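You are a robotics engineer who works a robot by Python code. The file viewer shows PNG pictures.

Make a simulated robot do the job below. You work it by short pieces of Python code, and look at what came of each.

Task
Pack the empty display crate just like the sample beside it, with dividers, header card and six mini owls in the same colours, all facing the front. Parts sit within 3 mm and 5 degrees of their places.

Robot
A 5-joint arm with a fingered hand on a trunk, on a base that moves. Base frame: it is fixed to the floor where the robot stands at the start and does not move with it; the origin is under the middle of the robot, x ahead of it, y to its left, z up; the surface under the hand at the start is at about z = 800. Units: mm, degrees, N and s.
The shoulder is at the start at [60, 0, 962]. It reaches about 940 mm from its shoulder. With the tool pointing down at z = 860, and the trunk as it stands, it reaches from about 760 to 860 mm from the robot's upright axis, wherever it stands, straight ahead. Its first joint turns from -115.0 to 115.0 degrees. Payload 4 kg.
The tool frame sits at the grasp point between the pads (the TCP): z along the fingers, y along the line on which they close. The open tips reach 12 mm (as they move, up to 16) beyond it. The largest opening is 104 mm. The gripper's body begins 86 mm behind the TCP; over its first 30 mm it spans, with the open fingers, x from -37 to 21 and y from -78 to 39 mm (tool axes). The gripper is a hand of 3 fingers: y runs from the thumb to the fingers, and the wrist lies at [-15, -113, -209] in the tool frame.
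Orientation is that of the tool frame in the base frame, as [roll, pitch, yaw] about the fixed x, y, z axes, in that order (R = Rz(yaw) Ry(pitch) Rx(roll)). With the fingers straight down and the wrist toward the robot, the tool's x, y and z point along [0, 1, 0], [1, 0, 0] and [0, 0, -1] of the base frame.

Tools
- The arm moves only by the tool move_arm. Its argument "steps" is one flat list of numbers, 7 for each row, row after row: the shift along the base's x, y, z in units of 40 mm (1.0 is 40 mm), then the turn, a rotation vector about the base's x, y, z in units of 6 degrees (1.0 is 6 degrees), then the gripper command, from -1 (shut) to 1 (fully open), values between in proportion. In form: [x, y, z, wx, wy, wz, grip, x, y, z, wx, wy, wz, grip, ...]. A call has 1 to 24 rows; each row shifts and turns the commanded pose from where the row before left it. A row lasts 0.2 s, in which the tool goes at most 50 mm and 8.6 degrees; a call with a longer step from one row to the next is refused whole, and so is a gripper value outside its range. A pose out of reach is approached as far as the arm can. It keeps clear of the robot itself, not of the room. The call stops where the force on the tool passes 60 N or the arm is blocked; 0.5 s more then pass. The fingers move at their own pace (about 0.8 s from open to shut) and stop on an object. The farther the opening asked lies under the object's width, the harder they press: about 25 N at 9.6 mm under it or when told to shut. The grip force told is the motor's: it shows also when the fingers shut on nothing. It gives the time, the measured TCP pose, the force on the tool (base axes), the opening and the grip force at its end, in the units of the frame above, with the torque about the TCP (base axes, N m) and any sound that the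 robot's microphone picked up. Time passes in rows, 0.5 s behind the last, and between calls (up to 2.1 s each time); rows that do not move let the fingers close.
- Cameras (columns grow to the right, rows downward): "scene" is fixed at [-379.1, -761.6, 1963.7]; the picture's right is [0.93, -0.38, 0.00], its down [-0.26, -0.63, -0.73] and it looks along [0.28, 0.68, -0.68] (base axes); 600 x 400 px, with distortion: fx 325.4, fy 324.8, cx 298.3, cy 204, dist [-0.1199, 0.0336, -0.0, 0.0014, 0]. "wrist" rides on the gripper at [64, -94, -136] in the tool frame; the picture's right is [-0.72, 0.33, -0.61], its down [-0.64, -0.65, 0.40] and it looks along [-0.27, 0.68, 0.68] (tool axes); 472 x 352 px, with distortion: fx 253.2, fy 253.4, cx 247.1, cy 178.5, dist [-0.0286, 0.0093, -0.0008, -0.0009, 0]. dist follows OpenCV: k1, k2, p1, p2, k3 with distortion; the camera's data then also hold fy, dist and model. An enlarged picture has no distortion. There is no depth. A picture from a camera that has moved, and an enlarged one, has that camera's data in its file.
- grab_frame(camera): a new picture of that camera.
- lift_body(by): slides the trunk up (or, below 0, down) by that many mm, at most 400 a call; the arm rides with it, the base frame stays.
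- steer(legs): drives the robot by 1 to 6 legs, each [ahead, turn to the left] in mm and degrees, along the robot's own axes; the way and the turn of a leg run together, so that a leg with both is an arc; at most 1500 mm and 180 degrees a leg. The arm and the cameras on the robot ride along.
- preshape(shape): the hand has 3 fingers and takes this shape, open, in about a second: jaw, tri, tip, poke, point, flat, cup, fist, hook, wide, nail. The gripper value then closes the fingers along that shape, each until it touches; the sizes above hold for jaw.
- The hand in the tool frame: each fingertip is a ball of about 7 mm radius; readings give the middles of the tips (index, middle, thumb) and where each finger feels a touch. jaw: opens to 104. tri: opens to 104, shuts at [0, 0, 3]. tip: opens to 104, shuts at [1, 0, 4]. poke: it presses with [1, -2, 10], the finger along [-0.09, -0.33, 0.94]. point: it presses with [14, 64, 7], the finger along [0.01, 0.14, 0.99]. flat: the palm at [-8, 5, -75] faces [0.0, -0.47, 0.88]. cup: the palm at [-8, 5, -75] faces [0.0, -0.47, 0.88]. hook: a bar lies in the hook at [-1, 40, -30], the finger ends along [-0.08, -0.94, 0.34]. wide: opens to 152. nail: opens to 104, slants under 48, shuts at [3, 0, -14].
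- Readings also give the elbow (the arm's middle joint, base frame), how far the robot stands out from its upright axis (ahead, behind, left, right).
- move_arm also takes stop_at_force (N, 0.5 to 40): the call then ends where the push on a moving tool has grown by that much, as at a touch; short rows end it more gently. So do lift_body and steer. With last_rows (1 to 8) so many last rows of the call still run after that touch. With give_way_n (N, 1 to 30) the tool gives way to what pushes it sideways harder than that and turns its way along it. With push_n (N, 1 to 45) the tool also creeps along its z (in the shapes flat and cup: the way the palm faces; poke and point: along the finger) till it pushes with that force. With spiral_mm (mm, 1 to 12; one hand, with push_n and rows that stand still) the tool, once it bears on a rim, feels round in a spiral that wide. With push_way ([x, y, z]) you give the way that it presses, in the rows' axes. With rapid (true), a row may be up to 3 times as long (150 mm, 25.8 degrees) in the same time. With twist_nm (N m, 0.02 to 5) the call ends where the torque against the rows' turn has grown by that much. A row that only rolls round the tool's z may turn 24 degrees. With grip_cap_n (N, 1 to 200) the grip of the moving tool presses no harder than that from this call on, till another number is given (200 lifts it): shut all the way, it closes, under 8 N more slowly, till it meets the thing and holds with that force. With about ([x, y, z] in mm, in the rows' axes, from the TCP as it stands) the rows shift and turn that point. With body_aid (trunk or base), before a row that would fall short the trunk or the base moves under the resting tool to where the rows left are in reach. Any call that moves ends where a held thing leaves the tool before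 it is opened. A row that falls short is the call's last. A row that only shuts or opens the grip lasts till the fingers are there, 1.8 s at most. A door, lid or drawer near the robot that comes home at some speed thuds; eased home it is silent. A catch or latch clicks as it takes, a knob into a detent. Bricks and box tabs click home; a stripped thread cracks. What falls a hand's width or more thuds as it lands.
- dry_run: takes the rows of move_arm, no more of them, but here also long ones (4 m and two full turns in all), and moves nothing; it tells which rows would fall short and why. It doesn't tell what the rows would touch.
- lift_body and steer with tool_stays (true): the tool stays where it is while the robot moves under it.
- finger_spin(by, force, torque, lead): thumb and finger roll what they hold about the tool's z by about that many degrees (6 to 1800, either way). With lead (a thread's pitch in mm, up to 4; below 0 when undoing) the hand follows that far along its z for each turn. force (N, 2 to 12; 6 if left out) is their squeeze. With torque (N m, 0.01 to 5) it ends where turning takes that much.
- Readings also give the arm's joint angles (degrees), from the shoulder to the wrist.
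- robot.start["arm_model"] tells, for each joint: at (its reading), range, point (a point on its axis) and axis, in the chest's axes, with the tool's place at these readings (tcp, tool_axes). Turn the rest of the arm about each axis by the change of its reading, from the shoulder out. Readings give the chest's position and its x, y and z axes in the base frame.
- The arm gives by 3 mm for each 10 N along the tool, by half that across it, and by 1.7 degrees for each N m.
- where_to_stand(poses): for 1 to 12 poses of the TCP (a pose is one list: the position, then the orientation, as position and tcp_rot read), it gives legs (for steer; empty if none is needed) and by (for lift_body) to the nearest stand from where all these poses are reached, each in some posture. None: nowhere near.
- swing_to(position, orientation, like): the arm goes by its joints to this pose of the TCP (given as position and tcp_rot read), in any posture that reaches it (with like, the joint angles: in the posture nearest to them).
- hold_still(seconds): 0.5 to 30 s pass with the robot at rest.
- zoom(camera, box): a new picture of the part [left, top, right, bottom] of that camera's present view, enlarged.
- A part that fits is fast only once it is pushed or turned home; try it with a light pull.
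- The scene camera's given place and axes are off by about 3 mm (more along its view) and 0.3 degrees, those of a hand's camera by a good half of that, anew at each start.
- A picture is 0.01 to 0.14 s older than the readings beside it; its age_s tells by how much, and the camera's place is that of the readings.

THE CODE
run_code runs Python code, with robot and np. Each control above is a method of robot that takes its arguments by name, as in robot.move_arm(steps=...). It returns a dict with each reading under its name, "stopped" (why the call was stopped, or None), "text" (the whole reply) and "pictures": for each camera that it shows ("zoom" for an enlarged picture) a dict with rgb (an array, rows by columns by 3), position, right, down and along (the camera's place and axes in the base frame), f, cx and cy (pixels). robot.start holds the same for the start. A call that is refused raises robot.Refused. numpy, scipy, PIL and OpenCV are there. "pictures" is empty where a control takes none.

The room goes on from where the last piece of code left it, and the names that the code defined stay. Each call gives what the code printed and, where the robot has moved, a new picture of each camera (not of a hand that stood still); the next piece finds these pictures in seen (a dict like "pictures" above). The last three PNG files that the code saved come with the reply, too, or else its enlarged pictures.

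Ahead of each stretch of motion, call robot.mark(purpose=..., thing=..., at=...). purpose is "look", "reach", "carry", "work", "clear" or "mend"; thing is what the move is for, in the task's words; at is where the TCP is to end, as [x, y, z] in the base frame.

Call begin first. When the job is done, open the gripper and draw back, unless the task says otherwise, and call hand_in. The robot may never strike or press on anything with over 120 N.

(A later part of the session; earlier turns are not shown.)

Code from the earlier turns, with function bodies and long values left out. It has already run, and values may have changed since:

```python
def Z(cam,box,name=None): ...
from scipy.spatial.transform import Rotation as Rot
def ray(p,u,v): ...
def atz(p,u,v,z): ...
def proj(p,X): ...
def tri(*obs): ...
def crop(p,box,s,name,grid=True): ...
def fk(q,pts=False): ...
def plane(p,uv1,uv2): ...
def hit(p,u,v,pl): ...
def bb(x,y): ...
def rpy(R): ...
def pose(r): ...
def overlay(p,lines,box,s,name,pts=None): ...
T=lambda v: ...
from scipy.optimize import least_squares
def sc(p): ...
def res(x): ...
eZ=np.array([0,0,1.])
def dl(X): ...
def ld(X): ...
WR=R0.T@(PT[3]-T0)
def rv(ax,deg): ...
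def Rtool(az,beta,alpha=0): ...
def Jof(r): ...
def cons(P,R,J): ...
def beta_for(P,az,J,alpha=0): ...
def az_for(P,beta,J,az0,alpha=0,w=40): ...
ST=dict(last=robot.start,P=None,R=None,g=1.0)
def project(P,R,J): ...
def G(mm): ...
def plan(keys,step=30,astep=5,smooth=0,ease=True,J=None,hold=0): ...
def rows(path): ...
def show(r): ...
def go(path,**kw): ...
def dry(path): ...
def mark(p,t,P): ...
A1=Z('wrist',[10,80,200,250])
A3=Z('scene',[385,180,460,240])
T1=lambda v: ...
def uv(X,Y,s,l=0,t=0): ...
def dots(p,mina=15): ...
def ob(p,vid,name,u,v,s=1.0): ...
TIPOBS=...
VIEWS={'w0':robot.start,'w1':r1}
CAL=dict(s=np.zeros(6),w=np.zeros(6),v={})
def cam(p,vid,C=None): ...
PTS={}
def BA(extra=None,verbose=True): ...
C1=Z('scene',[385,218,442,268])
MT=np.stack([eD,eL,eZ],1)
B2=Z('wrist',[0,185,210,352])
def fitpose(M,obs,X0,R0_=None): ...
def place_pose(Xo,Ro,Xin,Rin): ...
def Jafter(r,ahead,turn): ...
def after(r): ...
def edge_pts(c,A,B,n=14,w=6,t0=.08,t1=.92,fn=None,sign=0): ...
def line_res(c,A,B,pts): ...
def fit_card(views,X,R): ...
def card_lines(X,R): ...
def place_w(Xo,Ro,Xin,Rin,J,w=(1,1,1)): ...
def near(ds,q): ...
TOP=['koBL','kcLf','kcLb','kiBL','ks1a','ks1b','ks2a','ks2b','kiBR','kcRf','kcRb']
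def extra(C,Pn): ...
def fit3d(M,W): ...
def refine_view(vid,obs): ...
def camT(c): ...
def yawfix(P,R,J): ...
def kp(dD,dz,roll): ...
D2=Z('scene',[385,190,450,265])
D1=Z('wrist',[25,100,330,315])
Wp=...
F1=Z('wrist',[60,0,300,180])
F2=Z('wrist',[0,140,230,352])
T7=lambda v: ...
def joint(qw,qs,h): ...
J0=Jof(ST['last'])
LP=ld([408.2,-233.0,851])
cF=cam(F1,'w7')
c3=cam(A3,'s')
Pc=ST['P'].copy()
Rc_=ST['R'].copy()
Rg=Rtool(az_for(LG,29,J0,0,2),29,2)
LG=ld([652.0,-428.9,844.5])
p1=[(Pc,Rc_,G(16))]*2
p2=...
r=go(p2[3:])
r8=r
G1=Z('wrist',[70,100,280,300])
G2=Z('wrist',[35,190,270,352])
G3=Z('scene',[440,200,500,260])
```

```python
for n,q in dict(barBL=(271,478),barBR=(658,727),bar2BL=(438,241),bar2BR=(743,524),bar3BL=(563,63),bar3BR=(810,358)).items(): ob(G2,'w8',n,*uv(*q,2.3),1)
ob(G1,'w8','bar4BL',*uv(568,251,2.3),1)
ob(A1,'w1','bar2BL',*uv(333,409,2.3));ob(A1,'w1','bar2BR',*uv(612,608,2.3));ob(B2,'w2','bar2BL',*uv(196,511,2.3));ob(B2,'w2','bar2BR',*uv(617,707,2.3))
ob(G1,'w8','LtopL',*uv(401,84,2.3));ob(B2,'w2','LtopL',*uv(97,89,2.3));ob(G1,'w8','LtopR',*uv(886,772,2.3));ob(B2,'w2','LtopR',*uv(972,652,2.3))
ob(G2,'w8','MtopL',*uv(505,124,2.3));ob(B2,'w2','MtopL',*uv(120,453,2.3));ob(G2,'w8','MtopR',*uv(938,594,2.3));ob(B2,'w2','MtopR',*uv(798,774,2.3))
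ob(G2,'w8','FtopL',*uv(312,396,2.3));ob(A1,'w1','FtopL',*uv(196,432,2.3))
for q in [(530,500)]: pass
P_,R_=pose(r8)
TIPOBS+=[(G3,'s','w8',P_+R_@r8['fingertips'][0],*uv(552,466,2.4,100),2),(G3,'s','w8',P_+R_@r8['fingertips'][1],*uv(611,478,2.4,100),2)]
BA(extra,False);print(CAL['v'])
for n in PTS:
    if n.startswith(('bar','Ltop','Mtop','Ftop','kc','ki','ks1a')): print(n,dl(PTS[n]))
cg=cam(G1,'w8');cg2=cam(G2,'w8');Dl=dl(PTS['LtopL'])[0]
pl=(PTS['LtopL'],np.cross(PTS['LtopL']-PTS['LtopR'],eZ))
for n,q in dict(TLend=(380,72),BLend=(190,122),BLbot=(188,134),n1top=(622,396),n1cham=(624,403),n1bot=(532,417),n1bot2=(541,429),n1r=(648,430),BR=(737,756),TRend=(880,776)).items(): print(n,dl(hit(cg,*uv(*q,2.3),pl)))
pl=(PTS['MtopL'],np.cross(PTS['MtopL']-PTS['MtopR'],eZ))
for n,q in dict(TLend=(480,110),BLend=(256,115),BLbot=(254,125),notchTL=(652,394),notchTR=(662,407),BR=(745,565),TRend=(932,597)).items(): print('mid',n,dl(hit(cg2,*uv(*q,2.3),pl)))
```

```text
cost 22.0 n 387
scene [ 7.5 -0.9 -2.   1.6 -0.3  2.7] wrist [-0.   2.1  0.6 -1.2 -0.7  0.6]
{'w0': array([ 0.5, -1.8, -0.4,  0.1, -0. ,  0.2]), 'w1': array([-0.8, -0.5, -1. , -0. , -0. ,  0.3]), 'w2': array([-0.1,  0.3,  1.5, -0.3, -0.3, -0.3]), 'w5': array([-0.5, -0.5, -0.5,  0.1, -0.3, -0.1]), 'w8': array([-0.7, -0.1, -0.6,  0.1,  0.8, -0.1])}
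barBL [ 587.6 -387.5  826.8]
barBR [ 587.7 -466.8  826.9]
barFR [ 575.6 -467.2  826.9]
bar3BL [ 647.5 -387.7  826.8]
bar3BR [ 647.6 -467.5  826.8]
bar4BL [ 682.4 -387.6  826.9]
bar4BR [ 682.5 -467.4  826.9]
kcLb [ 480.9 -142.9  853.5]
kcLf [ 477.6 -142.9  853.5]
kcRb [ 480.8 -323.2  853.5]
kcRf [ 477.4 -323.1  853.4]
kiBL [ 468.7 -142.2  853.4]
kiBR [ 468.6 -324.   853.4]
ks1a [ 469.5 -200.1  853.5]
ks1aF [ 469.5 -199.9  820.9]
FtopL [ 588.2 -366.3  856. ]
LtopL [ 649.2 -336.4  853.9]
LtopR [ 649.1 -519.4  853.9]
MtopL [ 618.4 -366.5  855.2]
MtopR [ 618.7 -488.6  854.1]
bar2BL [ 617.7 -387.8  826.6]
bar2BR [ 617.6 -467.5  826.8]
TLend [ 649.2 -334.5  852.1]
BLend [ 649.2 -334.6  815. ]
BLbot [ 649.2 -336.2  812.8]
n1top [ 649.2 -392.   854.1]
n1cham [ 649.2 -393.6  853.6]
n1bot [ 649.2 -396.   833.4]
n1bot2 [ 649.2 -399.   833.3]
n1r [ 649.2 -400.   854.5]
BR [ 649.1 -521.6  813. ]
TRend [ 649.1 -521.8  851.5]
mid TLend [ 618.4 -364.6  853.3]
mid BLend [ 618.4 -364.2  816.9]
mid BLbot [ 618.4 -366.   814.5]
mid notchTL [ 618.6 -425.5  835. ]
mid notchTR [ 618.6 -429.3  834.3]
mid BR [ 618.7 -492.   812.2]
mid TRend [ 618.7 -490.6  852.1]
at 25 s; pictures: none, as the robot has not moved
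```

```python
Pc=ST['P'].copy();Rg=ST['R'].copy();Pg=Pc+ld([-2.3,0,-24])
mark('reach','long divider',Pg)
r=go(plan([(Pc+ld([-2.3,0,-7]),Rg,G(12)),(Pg,Rg,G(12))],step=6,ease=False),stop_at_force=4)
if not r['stopped']:
    r=go([(ST['P'],ST['R'],-1.0)],grip_cap_n=20)
    mark('carry','long divider',LP)
    r=go(plan([(Pg+[0,0,30],Rg,-1),(Pg+ld([-6,0,62]),Rg,-1),(Pg+ld([-25,0,100]),Rg,-1)],step=16,smooth=.5))
```

```text
t 26.4 stop: None DLz [ 651.2 -430.1  845.2] az -2.8 beta 28.7 alpha 2.3 F [-0.6 -0.1  0.3] Tq [0.01, 0.02, 0.02] w 12.7 gf 0.0
   err [ 1.5 -1.2 -1.3] [ 0.3 -0.3 -0.3] tips [[5.6, 12.8, 3.6], [-11.0, 13.1, 4.5], [0.4, -12.9, 3.5]] q [23.1, 42.1, 0.0, 80.2, 0.0, 10.2, -40.7]
   > joints allow a turn about the tool's z of: [0.0, 0.0]
t 27.5 stop: None DLz [ 651.2 -429.9  845.3] az -2.8 beta 28.7 alpha 2.3 F [ 0.6 -0.9  0.7] Tq [-0.02, -0.02, 0.03] w 0.3 gf 20.6
   err [ 1.5 -1.  -1.2] [ 0.3 -0.3 -0.3] tips [[5.5, 5.3, 3.4], [-11.4, 6.3, 4.1], [-0.4, -7.4, 3.4]] q [23.1, 42.1, 0.0, 80.2, 0.0, 10.3, -40.7]
   > mean force: [-0.06, -0.16, 0.26]
   > touch: [[5.7, 0.1, 3.2], [-11.1, 0.8, 3.8], [-0.4, -3.8, 3.4]]
   > joints allow a turn about the tool's z of: [0.0, 0.0]
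t 29.5 stop: None DLz [ 627.2 -426.6  944.7] az -3.1 beta 29.3 alpha 1.9 F [-0.3  0.2  0. ] Tq [0.01, -0.02, 0.02] w 0.3 gf 19.2
   err [ 2.5  2.3 -1.8] [ 0.2 -0.3 -0. ] tips [[8.3, 5.0, 3.6], [-12.2, 5.1, 3.8], [1.7, -7.2, 2.7]] q [24.0, 32.1, 0.0, 79.9, 0.0, 20.5, -41.7]
   > touch: [[8.2, -0.5, 3.4], [-12.1, 1.0, 4.2], [1.9, -1.5, 2.9]]
   > joints allow a turn about the tool's z of: [0.0, 0.0]
at 30 s; pictures: scene, wrist
```

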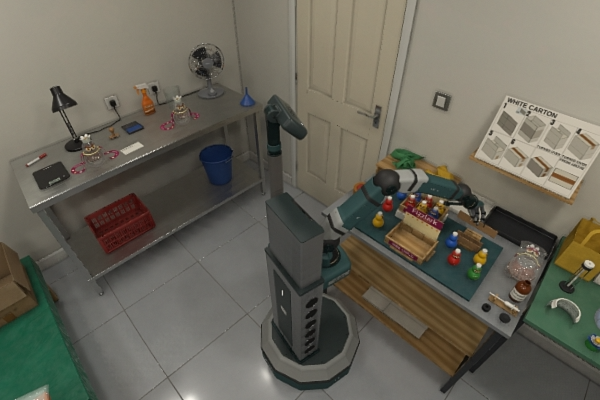

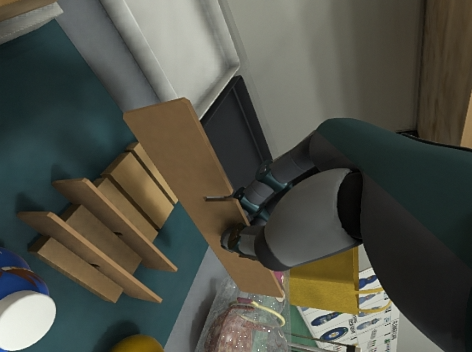

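```python
r9=r;VIEWS['w9']=r9
K1=Z('wrist',[110,85,310,310]);K2=Z('scene',[445,195,510,250])
crop(K1,[60,0,420,352],3,'a.png');crop(K2,[100,0,520,396],2.4,'b.png')
```

```text
at 30 s; pictures: a.png, b.png
```

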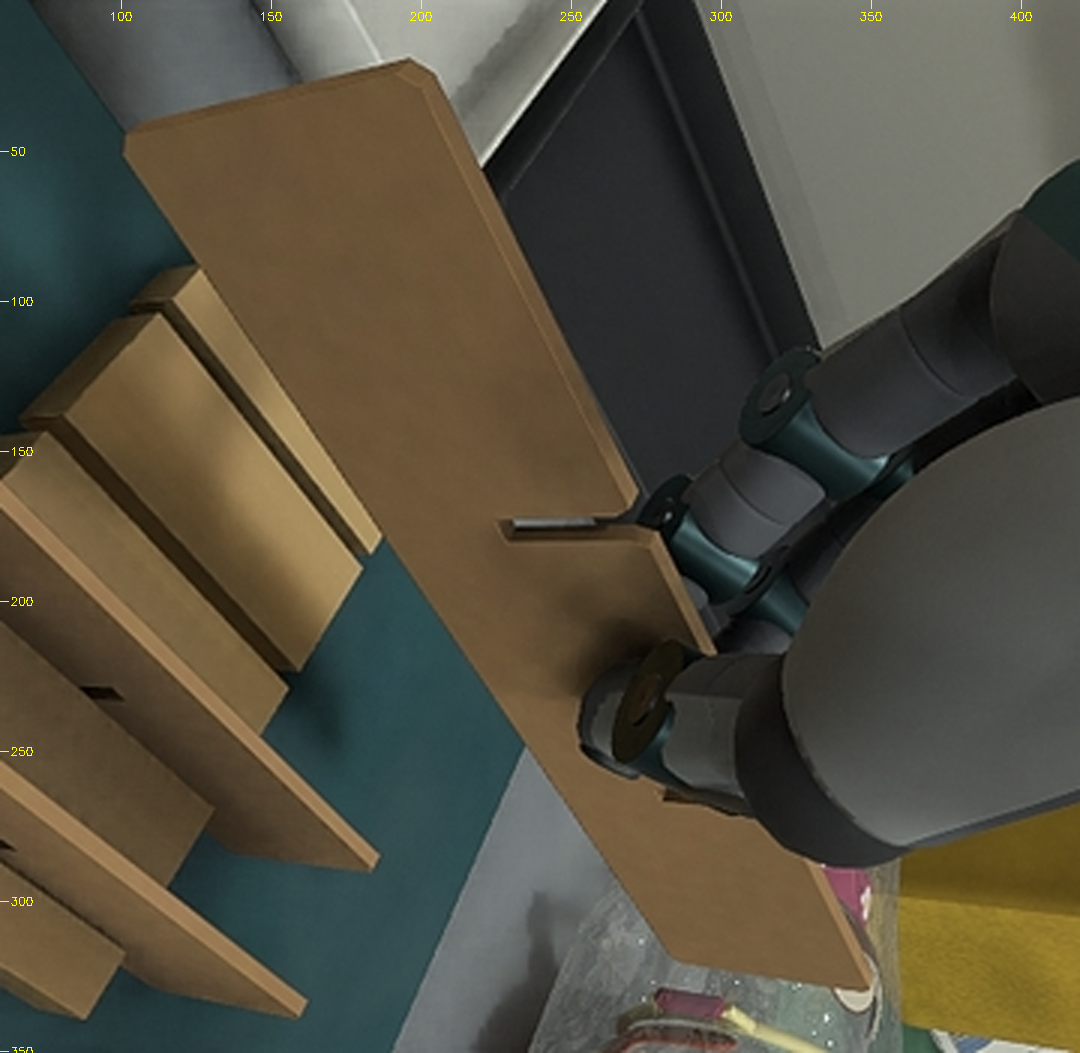

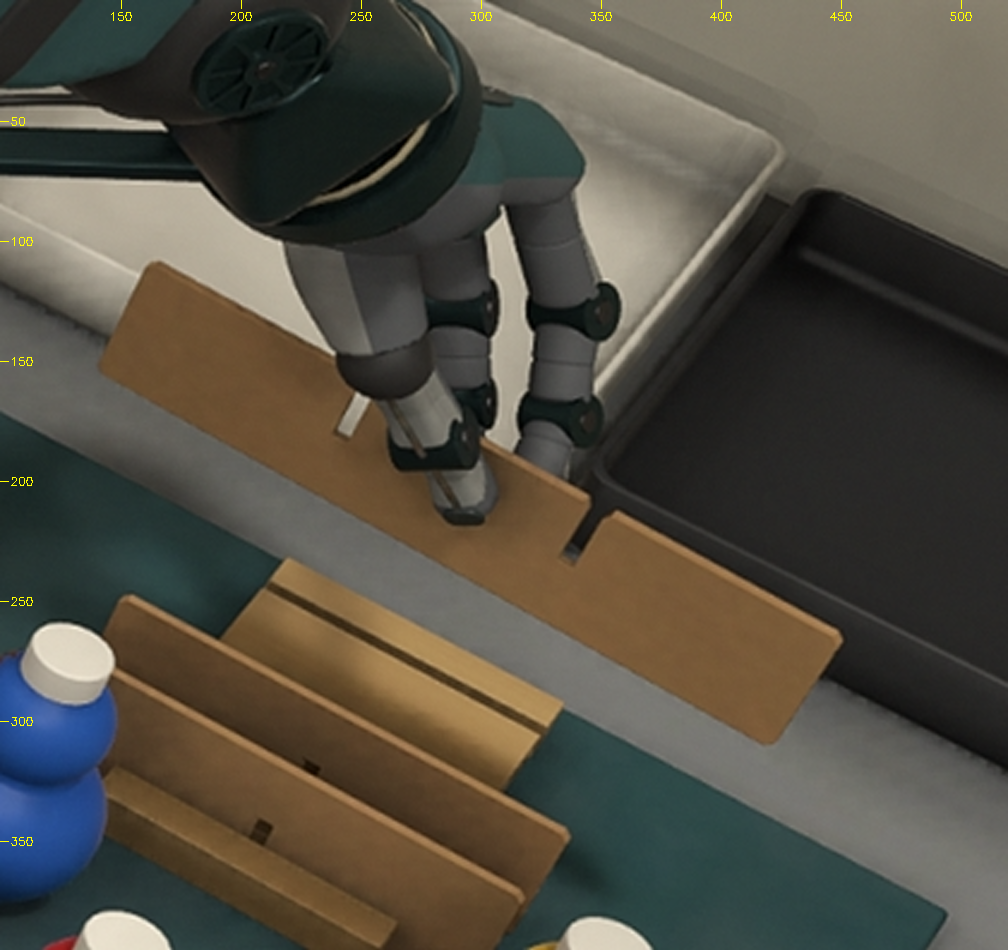

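```python
def sil_edges(c,X,R,Lh,Hh,t=1.5):
    cpos=R.T@(np.array(c['position'])-X);f=-t if cpos[0]<0 else t;E={}
    E['bot']=(f if cpos[2]>0 else -f,(Lh-3,0),(-Lh+3,0))
    E['top']=(-f if cpos[2]>Hh else f,(Lh-3,1),(-Lh+3,1))
    E['left']=(-f if cpos[1]>Lh else f,(1,3),(1,Hh-3))
    E['right']=(-f if cpos[1]<-Lh else f,(-1,3),(-1,Hh-3))
    return {k:v[0] for k,v in E.items()}
def seg(k,n,Lh,Hh):
    return {'bot':([n,Lh-3,0],[n,-Lh+3,0]),'top':([n,Lh-3,Hh],[n,-Lh+3,Hh]),'left':([n,Lh,3],[n,Lh,Hh-3]),'right':([n,-Lh,3],[n,-Lh,Hh-3])}[k]
def fit_plate(views,X,R,Lh,Hh,free=False,ws=(6,3,2),skip=(),name=None,pts3=()):
    for w in ws:
        E=[]
        for vi,c in enumerate(views):
            for k,n in sil_edges(c,X,R,Lh,Hh).items():
                if (vi,k) in skip: continue
                A,B=seg(k,n,Lh,Hh);pts=edge_pts(c,R@A+X,R@B+X,n=24 if k in('bot','top') else 10,w=w,t0=.02,t1=.98)
                if pts: E.append((c,k,n,pts))
        def un(x): return X+x[3:6],Rot.from_rotvec(x[:3]*.01).as_matrix()@R,Lh+x[6]*free,Hh+x[7]*free
        def f(x):
            Xx,Rr,l,h=un(x)
            return np.concatenate([line_res(c,*[Rr@np.array(q)+Xx for q in seg(k,n,l,h)],p)/.5 for c,k,n,p in E]+[(proj(c,Rr@np.array(m,float)+Xx)[0]-q)/s_ for c,m,q,s_ in pts3]+[x*.02])
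        s=least_squares(f,np.zeros(8),loss='cauchy',f_scale=max(1.,w/3));X,R,Lh,Hh=un(s.x)
    print('med',np.median(np.abs(s.fun)).round(2),'pos',dl(X),'rot',np.degrees(dl(Rot.from_matrix(R@MT.T).as_rotvec())).round(2).tolist(),'size',round(2*Lh,2),round(Hh,2))
    return X,R
def plate_lines(X,R,Lh,Hh):
    return [(np.array([R@[n,a_,h]+X for a_,h in((Lh,0),(-Lh,0),(-Lh,Hh),(Lh,Hh),(Lh,0))]),col) for n,col in((-1.5,(255,255,0)),(1.5,(0,255,255)))]
LM=dict(BL=[-1.5,91.6,0],BR=[-1.5,-92.8,.8],TL=[-1.5,91.6,40.5],TR=[-1.5,-92.8,39.7],n1=[-1.5,32.4,20.2],n2=[-1.5,-32.4,20.2])
cw=cam(K1,'w9');cs=cam(K2,'s')
ow=[(cw,n,*uv(*q,3,60),1) for n,q in dict(BL=(123,153),BR=(678,959),TL=(420,90),TR=(868,988),n1=(497,519)).items()]
os_=[(cs,n,*uv(*q,2.4,100),1) for n,q in dict(BL=(102,372),BR=(769,744),TL=(157,265),TR=(840,640),n1=(333,434)).items()]
Xl,Rl=fitpose(LM,ow+os_,ld([627,-428,913]))
fit_plate([cw],Xl,Rl,93.5,40.5);fit_plate([cs],Xl,Rl,93.5,40.5);Xl,Rl=fit_plate([cw,cs],Xl,Rl,93.5,40.5,free=True)
overlay(cw,plate_lines(Xl,Rl,93.5,40.2),[60,0,420,352],3,'a.png')
```

```text
rms 0.88 pos [ 626.2 -425.1  914.7] rot about D,L,z [0.66, 1.24, -2.39]
med 0.33 pos [ 625.  -424.2  916. ] rot [1.01, 1.24, -2.1] size 187.0 40.5
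med 0.09 pos [ 626.6 -425.   912.9] rot [-0.15, 3.21, -3.41] size 187.0 40.5
med 0.58 pos [ 627.7 -425.1  912.3] rot [0.29, -2.03, -2.86] size 186.51 43.83
at 30 s; pictures: a.png
```

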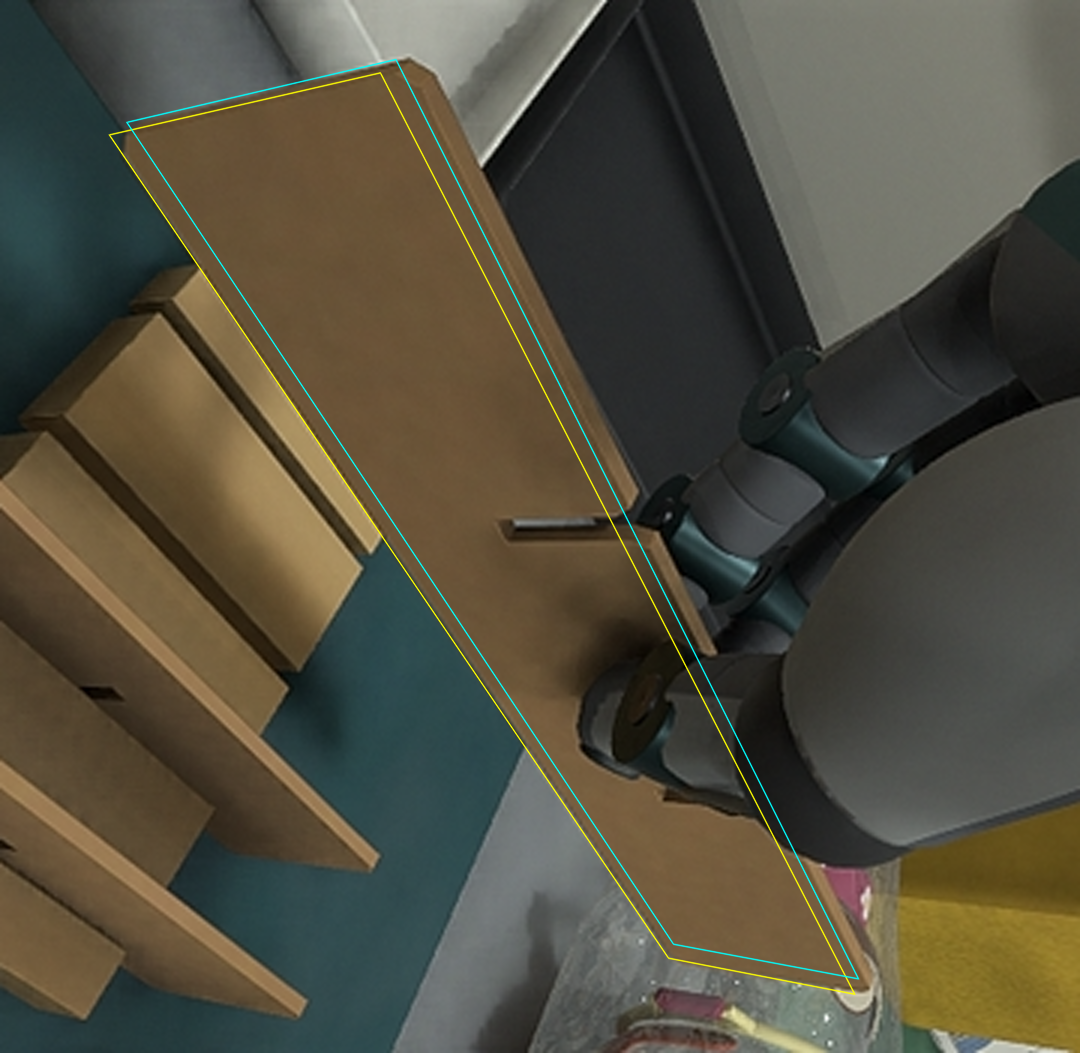

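```python
Xl,Rl=fit_plate([cw],*fitpose(LM,ow+os_,ld([627,-428,913])),93.5,40.5)
Xl=ld([625.8,-424.8,915]);Rl=Rot.from_rotvec(np.radians(ld([.7,1.5,-2.4]))).as_matrix()@MT
P_,R_=pose(r9);Xin=R_.T@(Xl-P_);Rin=R_.T@Rl;J0=Jof(ST['last'])
LS=ld([408.0,-233.1,853.4])
Pt,Rt=place_w(LS+[0,0,11],MT,Xin,Rin,J0,(.4,3,.1));Pt=Pt-ld([1.5,0,-1.2])
path=plan([(ld([540,-440,950]),ST['R'],-1),(ld([425,-440,950]),Rt,-1),(ld([407,-340,945]),Rt,-1),(Pt+ld([0,-12,28]),Rt,-1),(Pt,Rt,-1)],step=28,smooth=.7)
for p in path:
    X=p[0]+p[1]@Xin;print(dl(p[0]),dl(X+p[1]@Rin@[0,93.5,0]),dl(X+p[1]@Rin@[0,-93.5,0]),dl(p[0]+p[1]@[64,-94,-136]))
dry(path)
```

```text
rms 0.88 pos [ 626.2 -425.1  914.7] rot about D,L,z [0.66, 1.24, -2.39]
med 0.33 pos [ 625.  -424.2  916. ] rot [1.01, 1.24, -2.1] size 187.0 40.5
   residual about D,L,z [0.09, -3.01, 0.01]
[ 611.4 -430.6  947. ] [ 614.3 -335.7  917.7] [ 605.2 -522.5  917. ] [ 522.8 -302.  1030.8]
[ 584.9 -434.1  948.1] [ 588.9 -339.6  917.8] [ 577.1 -526.2  919.1] [ 498.8 -303.3 1031.3]
[ 558.3 -437.6  949.2] [ 563.5 -343.4  917.9] [ 548.9 -529.8  921.2] [ 475.  -304.7 1031.9]
[ 531.7 -439.7  949.9] [ 538.  -346.   917.3] [ 520.6 -532.1  923.1] [ 451.  -304.5 1031.4]
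[ 504.9 -440.   950. ] [ 512.8 -347.   915.8] [ 492.4 -532.7  924.8] [ 426.4 -302.1 1029.1]
[ 478.1 -440.   950. ] [ 487.6 -347.7  914.3] [ 463.9 -532.8  926.3] [ 402.2 -299.5 1027. ]
[ 451.3 -440.   950. ] [ 462.4 -348.4  912.9] [ 435.2 -532.8  927.7] [ 378.5 -297.  1025.3]
[ 429.4 -434.2  949.7] [ 441.6 -343.2  911.7] [ 412.  -527.1  928.4] [ 358.5 -289.5 1023.6]
[ 420.2 -413.2  948.7] [ 432. -322.  911.] [ 403.6 -506.1  927. ] [ 347.7 -269.2 1022.4]
[ 415.4 -386.9  947.3] [ 426.3 -295.3  910.3] [ 400.7 -479.9  925. ] [ 339.7 -244.4 1020.8]
[ 410.7 -360.6  946. ] [ 420.6 -268.5  909.7] [ 397.9 -453.7  922.9] [ 331.4 -219.9 1019.3]
[ 407.4 -334.3  943.1] [ 416.  -241.8  907.7] [ 396.9 -427.5  919. ] [ 324.2 -195.9 1016.2]
[ 406.5 -308.2  937.6] [ 413.5 -215.1  903.4] [ 398.6 -401.3  912.3] [ 318.7 -172.6 1010.7]
[ 406.2 -282.1  931.6] [ 411.3 -188.4  898.7] [ 401.2 -375.   904.9] [ 313.6 -149.9 1005. ]
[ 405.8 -257.1  924.2] [ 408.9 -162.8  892.9] [ 403.8 -349.7  896. ] [ 308.6 -128.7  998.3]
[ 405.7 -239.8  907.7] [ 407.1 -145.   877.6] [ 405.7 -332.   878.2] [ 305.1 -114.3  982.4]
[ 405.7 -234.5  895.3] [ 406.6 -139.6  865.7] [ 406.4 -326.6  865.5] [ 304.2 -110.   970.3]
every row is in reach
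fingertips at the last pose, as now bent (base frame): [[469.0, -55.0, 888.0], [474.0, -72.0, 897.0], [460.0, -65.0, 890.0]]
at 30 s; pictures: scene, wrist
```

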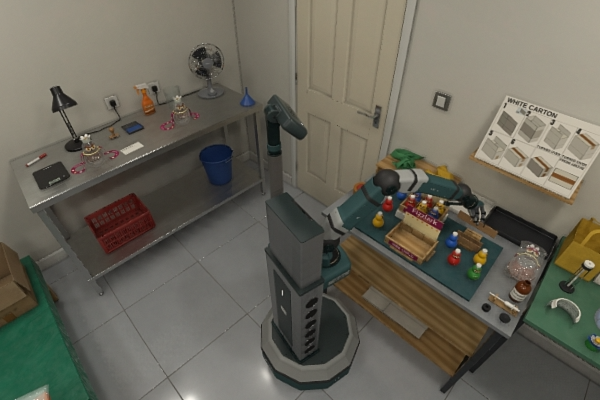

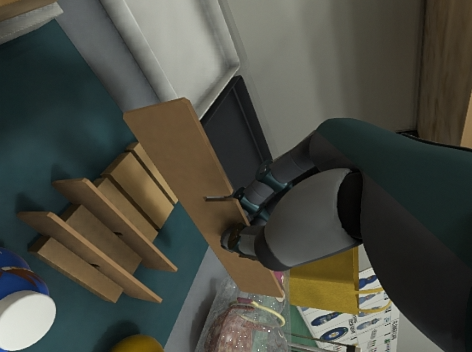

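```python
mark('carry','long divider',Pt-[0,0,43])
r=go(path);r10=r;VIEWS['w10']=r10
K1=Z('wrist',[60,60,320,320]);K2=Z('scene',[382,205,445,268])
E1=Z('wrist',[70,70,210,175]);E2=Z('wrist',[190,240,310,330])
crop(E1,[0,0,472,352],2.3,'a.png');crop(E2,[0,0,472,352],2.3,'b.png');crop(K2,[100,40,520,396],2.6,'c.png')
```

```text
t 33.4 stop: None DLz [ 407.4 -233.7  891.8] az -0.9 beta 29.6 alpha 6.6 F [-0.3 -0.6  0.5] Tq [0.04, 0.03, 0.01] w 0.3 gf 19.7
   err [ 1.8  0.8 -3.5] [ 0.3 -0.2 -0.2] tips [[2.5, 5.7, 4.6], [-12.0, 2.1, 2.4], [1.7, -6.3, 2.7]] q [20.0, -9.0, 0.0, 146.3, 0.0, -8.9, -38.7]
   > touch: [[4.8, 3.0, 3.3], [-9.6, -1.8, 2.5], [1.0, -1.8, 2.5]]
   > joints allow a turn about the tool's z of: [0.0, 0.0]
at 33 s; pictures: scene, wrist, a.png, b.png, c.png
```

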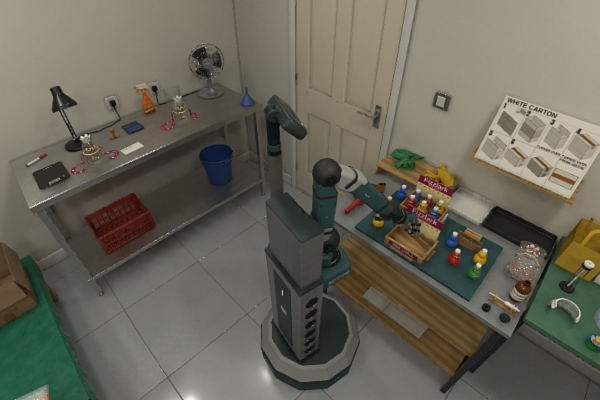

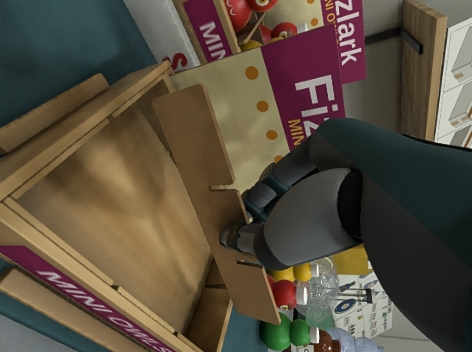

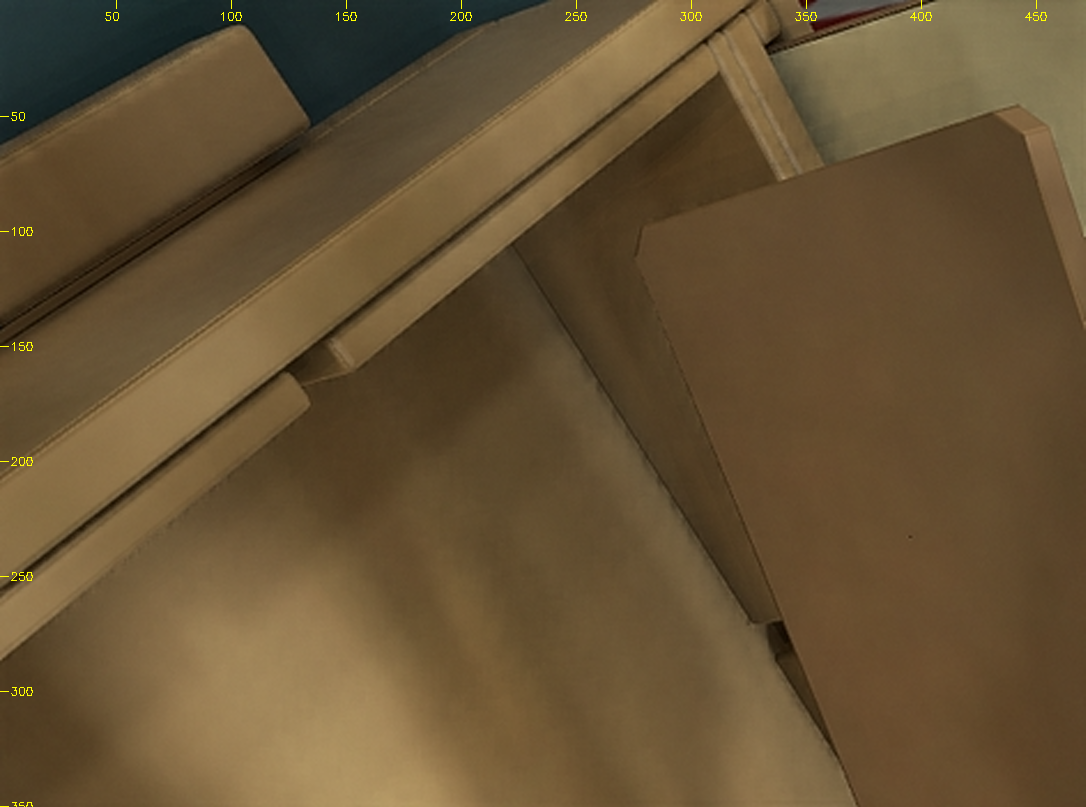

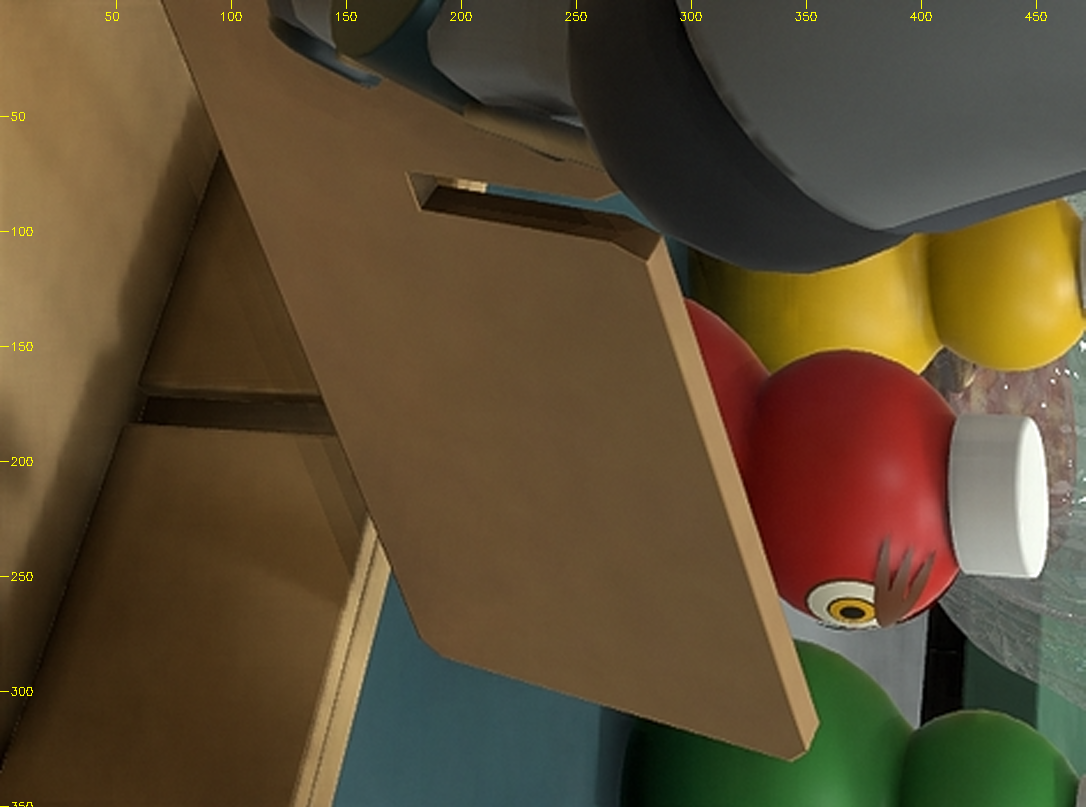

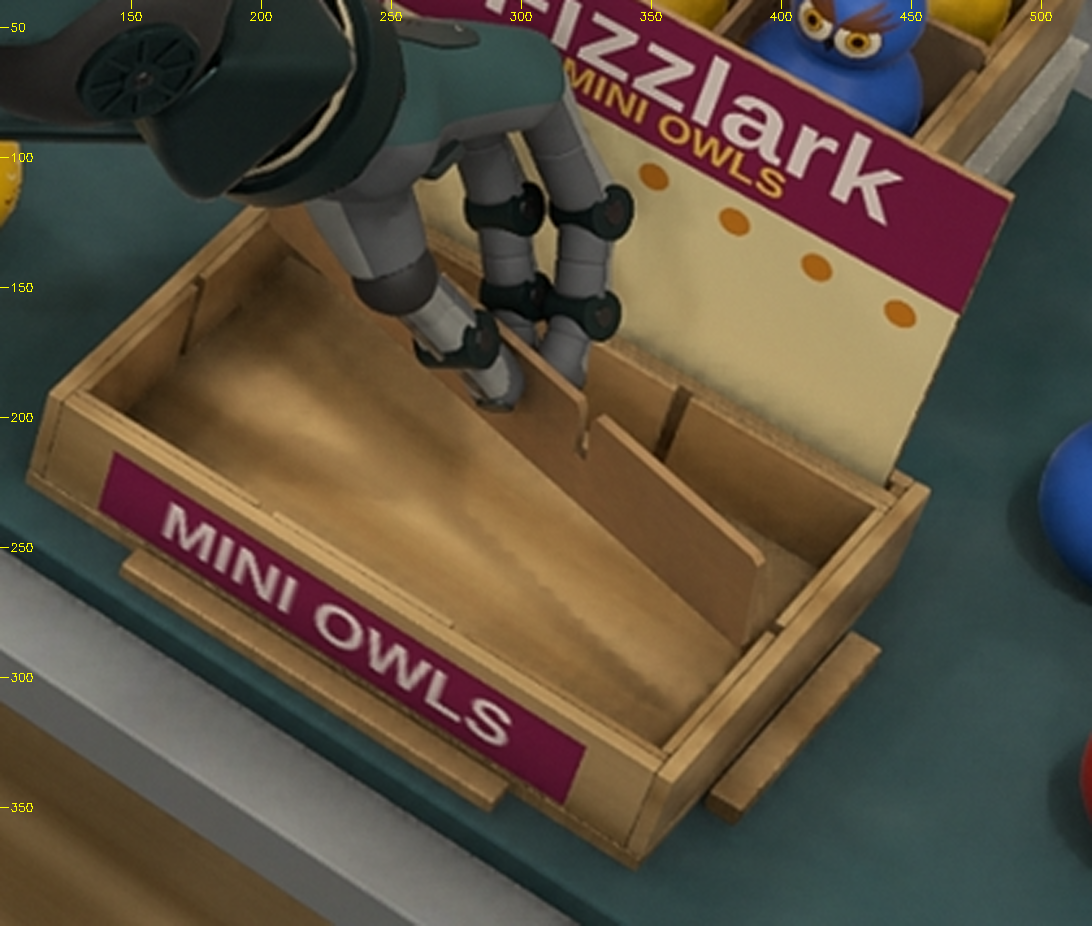

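```python
cw1=cam(E1,'w10');cw2=cam(E2,'w10');cs=cam(K2,'s')
LM=dict(BL=[-1.5,91.6,0],BLe=[-1.5,93.5,2],BR=[-1.5,-91.6,0],BRe=[-1.5,-93.5,2],TL=[-1.5,91.6,40.5],TLe=[-1.5,93.5,38.5],TR=[-1.5,-91.6,40.5],TRe=[-1.5,-93.5,38.5],n2a=[-1.5,-28.7,20.2],n2b=[-1.5,-32.7,20.2])
ow=[(cw1,n,*uv(*q,2.3),1) for n,q in dict(BL=(636,259),BLe=(643,227),TL=(1023,137),TLe=(992,114)).items()]+[(cw2,n,*uv(*q,2.3),1) for n,q in dict(BR=(421,638),BRe=(443,656),TR=(808,749),TRe=(792,761),n2a=(404,172),n2b=(419,210)).items()]
os_=[(cs,n,*uv(*q,2.6,100,40),1) for n,q in dict(BR=(737,647),TR=(756,562)).items()]
fitpose(LM,ow,ld([407,-233,862]));Xl,Rl=fitpose(LM,ow+os_,ld([407,-233,862]))
for c,n,u,v,s in ow: print(n,proj(c,Rl@LM[n]+Xl)[0]-[u,v])
P_,R_=pose(r10);Xin2=R_.T@(Xl-P_);Rin2=R_.T@Rl
print(Xin,Xin2,np.degrees(Rot.from_matrix(Rin2@Rin.T).as_rotvec()))
print(r10['chest position'],r10['elbow'])
print([dl(Rl@LM[n]+Xl) for n in('BL','BR')])
```

```text
rms 1.76 pos [ 413.  -233.7  862.5] rot about D,L,z [-2.14, -9.82, -15.37]
rms 1.72 pos [ 413.  -233.8  862.5] rot about D,L,z [-2.13, -9.83, -15.37]
BL [ 0.4 -1.5]
BLe [ 0.3 -0.2]
TL [-0.9  0.2]
TLe [-0.9  1. ]
BR [1.1 1.9]
BRe [1.3 2. ]
TR [-3.5 -0.9]
TRe [-3.3 -2.3]
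n2a [3.1 0.9]
n2b [2.5 0.3]
[16.  -2.5 25. ] [14.7  2.2 25.8] [ 1.6 -3.7 16.2]
[-0.3, -0.1, 962.8] [42.1, 14.3, 1301.5]
[array([ 436.1, -145.1,  861. ]), array([ 387.2, -321.6,  863.5])]
at 33 s; pictures: none, as the robot has not moved
```

```python
mark('mend','long divider',ST['P'])
r=go([(ST['P'],ST['R'],-1)]*4,grip_cap_n=8)
K2=Z('scene',[382,205,445,268]);crop(K2,[100,40,520,396],2,'c.png')
```

```text
t 34.6 stop: None DLz [ 407.4 -233.8  891.7] az -0.9 beta 29.6 alpha 6.6 F [-0.6 -0.5 -0.4] Tq [0.02, -0.01, -0.02] w 0.3 gf 8.1
   err [ 1.7  0.7 -3.6] [ 0.3 -0.2 -0.2] tips [[6.2, 6.2, 2.8], [-11.1, 4.5, 4.0], [1.3, -7.9, 3.2]] q [20.0, -9.0, 0.0, 146.3, 0.0, -9.0, -38.7]
   > mean force: [0.01, 0.08, -0.1]
   > touch: [[6.1, 1.1, 3.0], [-11.5, -0.1, 4.2], [-0.5, -2.0, 2.9]]
   > joints allow a turn about the tool's z of: [0.0, 0.0]
at 35 s; pictures: scene, wrist, c.png
```

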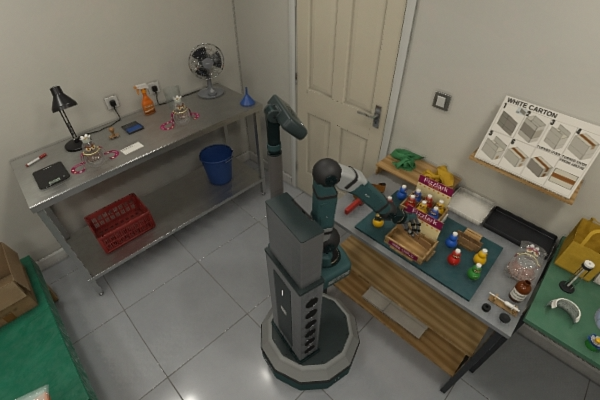

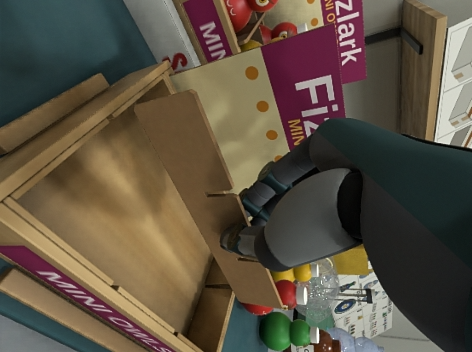

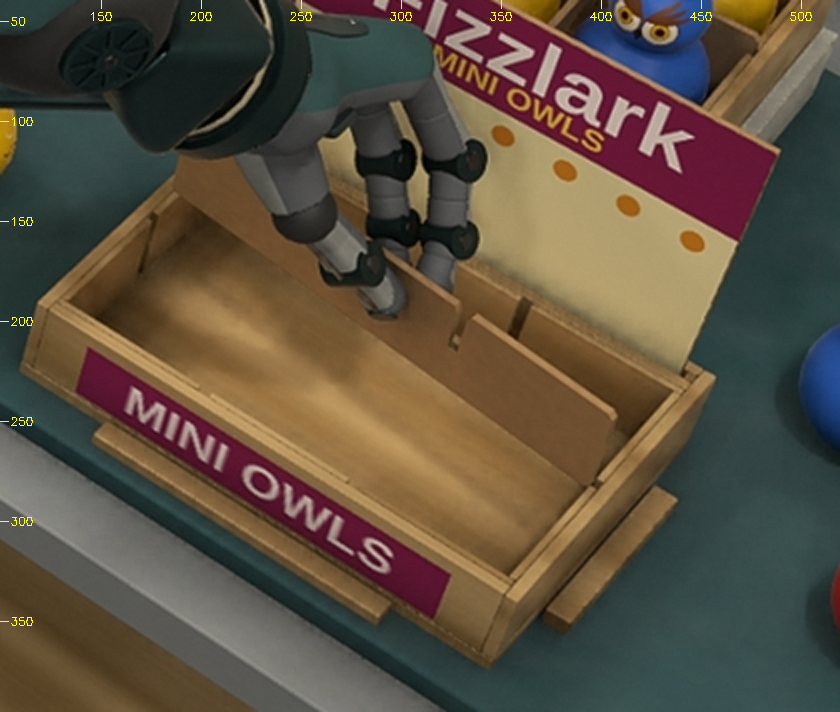

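```python
r11=r
E1=Z('wrist',[70,70,210,175]);E2=Z('wrist',[190,240,310,330]);E3=Z('wrist',[0,180,230,352])
crop(E1,[0,0,472,352],2.3,'a.png');crop(E2,[0,0,472,352],2.3,'b.png');crop(E3,[0,0,472,352],2.3,'c.png')
```

```text
at 35 s; pictures: a.png, b.png, c.png
```

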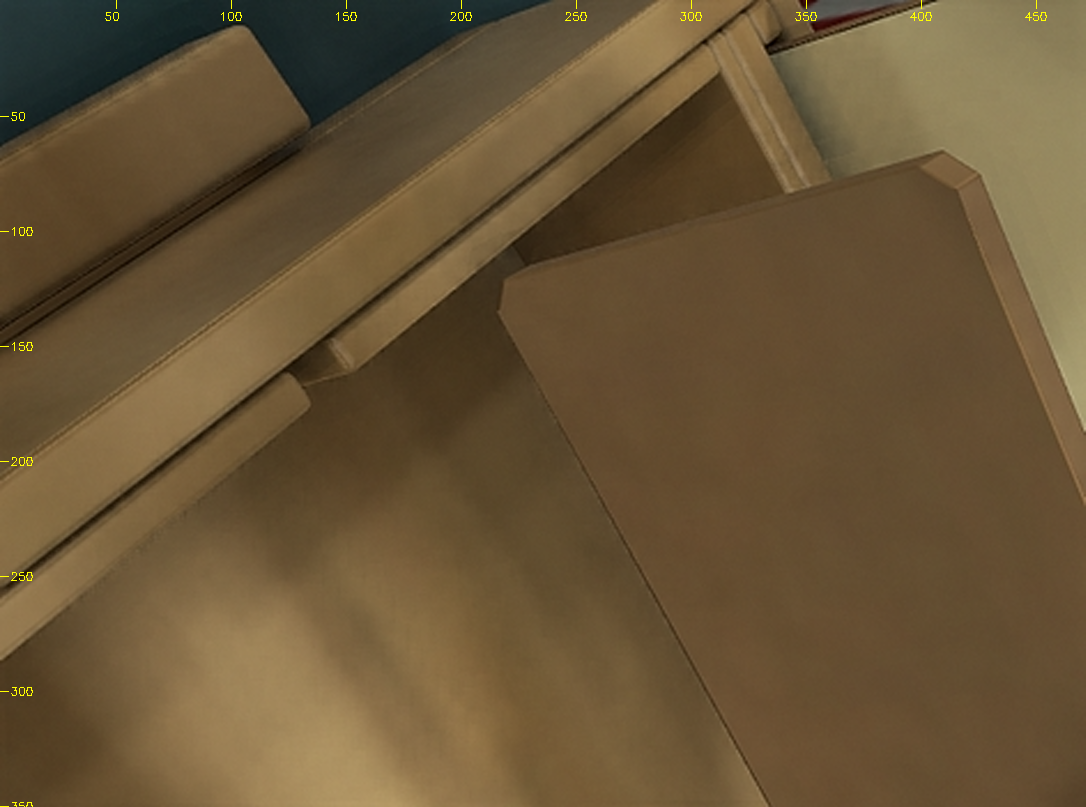

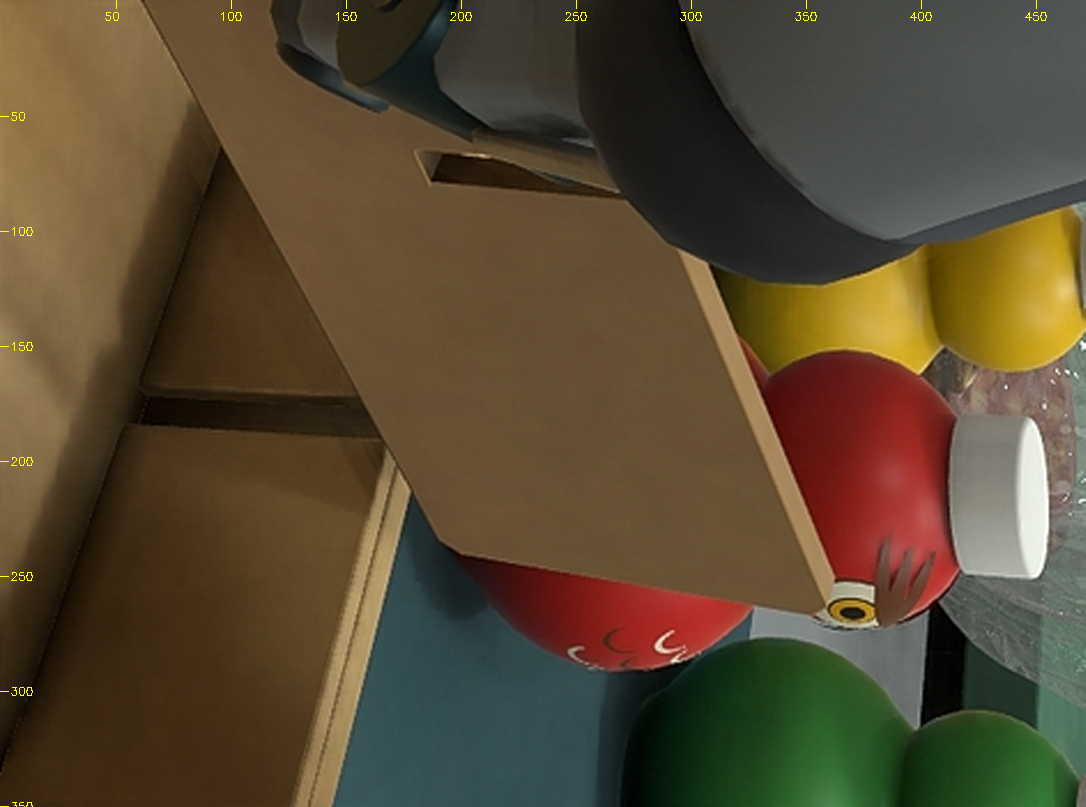

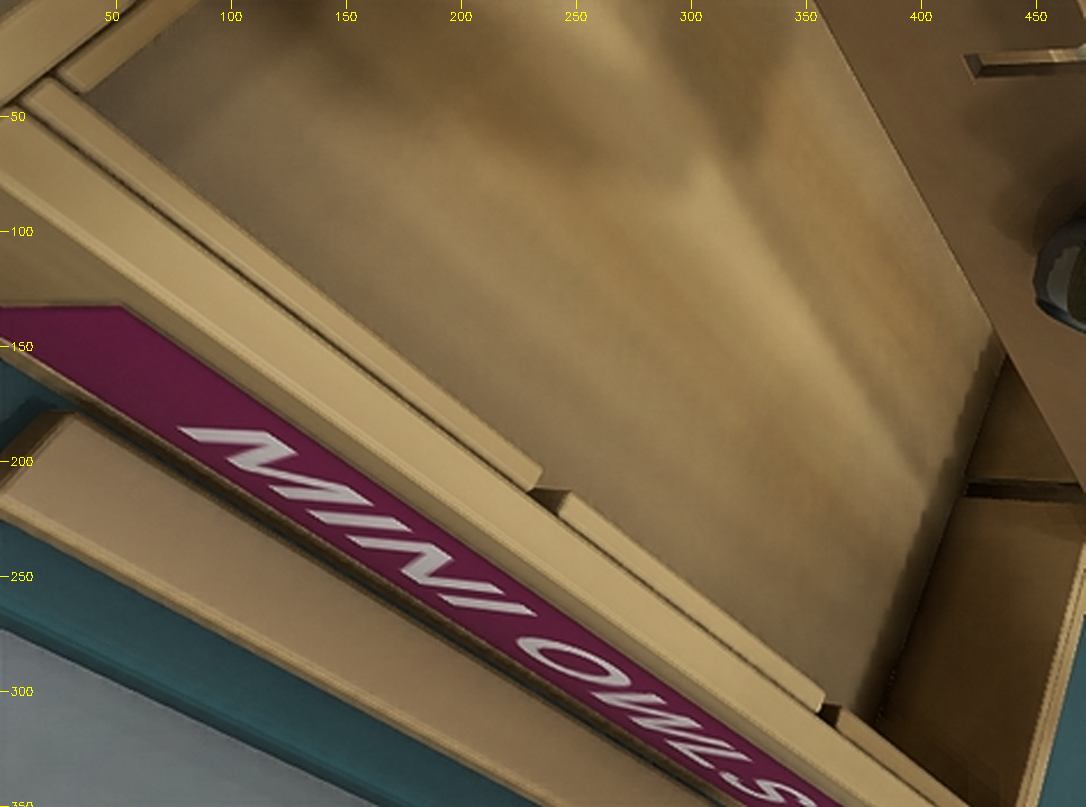

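```python
for n,q in dict(iBL=(720,73),la=(310,405),lb=(354,370)).items(): ob(E1,'w10','k'+n,*uv(*q,2.3),1.2)
for n,q in dict(f1a=(543,469),f1b=(571,491),f2a=(826,695),f2b=(839,706)).items(): ob(E3,'w10','k'+n,*uv(*q,2.3),1)
for n,q in dict(la=(194,156),lb=(203,151),f1a=(265,400),f1b=(282,408),f2a=(480,533),f2b=(497,543)).items(): ob(C1,'s','k'+n,*uv(*q,2.3,60,20),1.8)
TOP+=['kla','klb','kf1a','kf1b','kf2a','kf2b']
Kd=Z('wrist',[200,40,320,160]);dk=dots(Kd,40);print(dk)
D7=D1;d7=dots(D7,30);dsn=dots(D2,8)
for i in range(7):
    ob(D7,'w7','cdot%d'%i,*near(d7,proj(cam(D7,'w7'),Wp[i])[0])[:2],.4);ob(D2,'s','cdot%d'%i,*near(dsn,proj(cam(D2,'s'),Wp[i])[0])[:2],.4)
for n,q in dict(oBL=(270,32),iBL=(226,124),s1a=(468,320),s1b=(484,333),s1aF=(387,328),s1bF=(405,340),s2a=(652,476),s2b=(665,485),iBR=(793,600)).items(): ob(F2,'w7','k'+n,*uv(*q,2.3),1.2)
BA(extra,False);print(CAL['v'])
for n in PTS:
    if n.startswith(('k','cdot0','cdot6','cap')): print(n,dl(PTS[n]))
cw1=cam(E1,'w10');cw2=cam(E2,'w10');cw3=cam(E3,'w10');zt=PTS['kla'][2];zf=PTS['ks1aF'][2]
print('laW,lbW',dl(atz(cw1,*uv(287,373,2.3),zt)),dl(atz(cw1,*uv(328,338,2.3),zt)),'f1W',dl(atz(cw3,*uv(530,488,2.3),zt)),dl(atz(cw3,*uv(557,514,2.3),zt)))
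print('right groove floor',dl(atz(cw2,*uv(122,424,2.3),zf)),dl(atz(cw2,*uv(141,390,2.3),zf)),'right liner top',[dl(atz(cw2,*uv(*q,2.3),zt)) for q in ((383,452),(394,466),(295,806),(313,806))])
ow=[(cw1,n,*uv(*q,2.3),1) for n,q in dict(BL=(498,312),BLe=(504,280),TL=(957,191),TLe=(920,166)).items()]+[(cw2,n,*uv(*q,2.3),1) for n,q in dict(BR=(441,540),BRe=(461,553),TR=(826,604),TRe=(812,612),n2a=(414,150),n2b=(430,184)).items()]
Xl,Rl=fitpose(LM,ow,ld([407,-233,862]));print([dl(Rl@LM[n]+Xl) for n in('BL','BR')])
```

```text
[(252.02, 201.27, 132), (268.67, 278.01, 596), (286.88, 344.08, 165)]
cost 28.3 n 477
scene [ 7.7 -0.2 -2.8  1.9  0.4  3.3] wrist [ 0.1  2.3  1.2 -1.3 -0.5  0.7]
{'w0': array([ 0.5, -1.5, -0.5,  0. , -0. ,  0.2]), 'w1': array([-0.7, -0.4, -1. , -0. , -0. ,  0.3]), 'w10': array([-0.6,  0.2,  0.1, -0.2, -0.7,  0.1]), 'w2': array([-0.1,  0.3,  1.4, -0.3, -0.3, -0.3]), 'w5': array([ 0.7,  0. , -0.2,  0.2,  0.2, -0. ]), 'w7': array([-0.3, -1.2, -0.4,  0.1,  0. , -0.2]), 'w8': array([-0.7, -0.1, -0.7,  0.1,  0.8, -0.2])}
capB [ 539.9 -372.3  898.9]
capG [ 443.6 -527.   898.8]
capR [ 454.6 -427.4  898.9]
capY [ 539.3 -514.2  898.9]
kcLb [ 481.5 -142.5  852.9]
kcLf [ 478.3 -142.5  852.9]
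kcRb [ 481.3 -323.1  852.8]
kcRf [ 478.  -322.9  852.8]
kiBL [ 469.2 -141.7  852.8]
kiBR [ 469.1 -323.9  852.8]
koBL [ 486.6 -134.2  852.8]
ks1a [ 470.  -199.8  852.9]
ks1aF [ 470.  -199.5  820.2]
ks1b [ 470.  -204.5  852.8]
ks1bF [ 470.1 -204.4  820.2]
ks2a [ 469.9 -261.2  852.9]
ks2aF [ 469.8 -261.1  820.2]
ks2b [ 470.  -265.9  852.9]
ks2bF [ 470.  -265.7  820.2]
cdot0 [ 478.7 -156.7  914.1]
cdot6 [ 478.6 -306.2  914.2]
kf1a [ 349.  -199.7  852.8]
kf1b [ 349.  -204.5  852.8]
kf2a [ 349.  -261.7  852.8]
kf2b [ 349.  -265.8  852.8]
kla [ 406.8 -141.5  852.9]
klb [ 411.8 -141.6  852.8]
laW,lbW [ 406.8 -139.   852.9] [ 411.6 -138.9  852.9] f1W [ 346.8 -199.5  852.9] [ 346.4 -204.4  852.9]
right groove floor [ 407.  -323.1  820.2] [ 411.7 -324.4  820.2] right liner top [array([ 406.1, -324. ,  852.9]), array([ 406.1, -327.2,  852.9]), array([ 371.7, -324.9,  852.9]), array([ 373. , -328.5,  852.9])]
rms 1.45 pos [ 408.7 -233.   862.4] rot about D,L,z [-0.18, -4.09, -6.37]
[array([ 417.4, -141.8,  862.4]), array([ 397.1, -323.9,  862.2])]
at 35 s; pictures: 095_zoom.png
```

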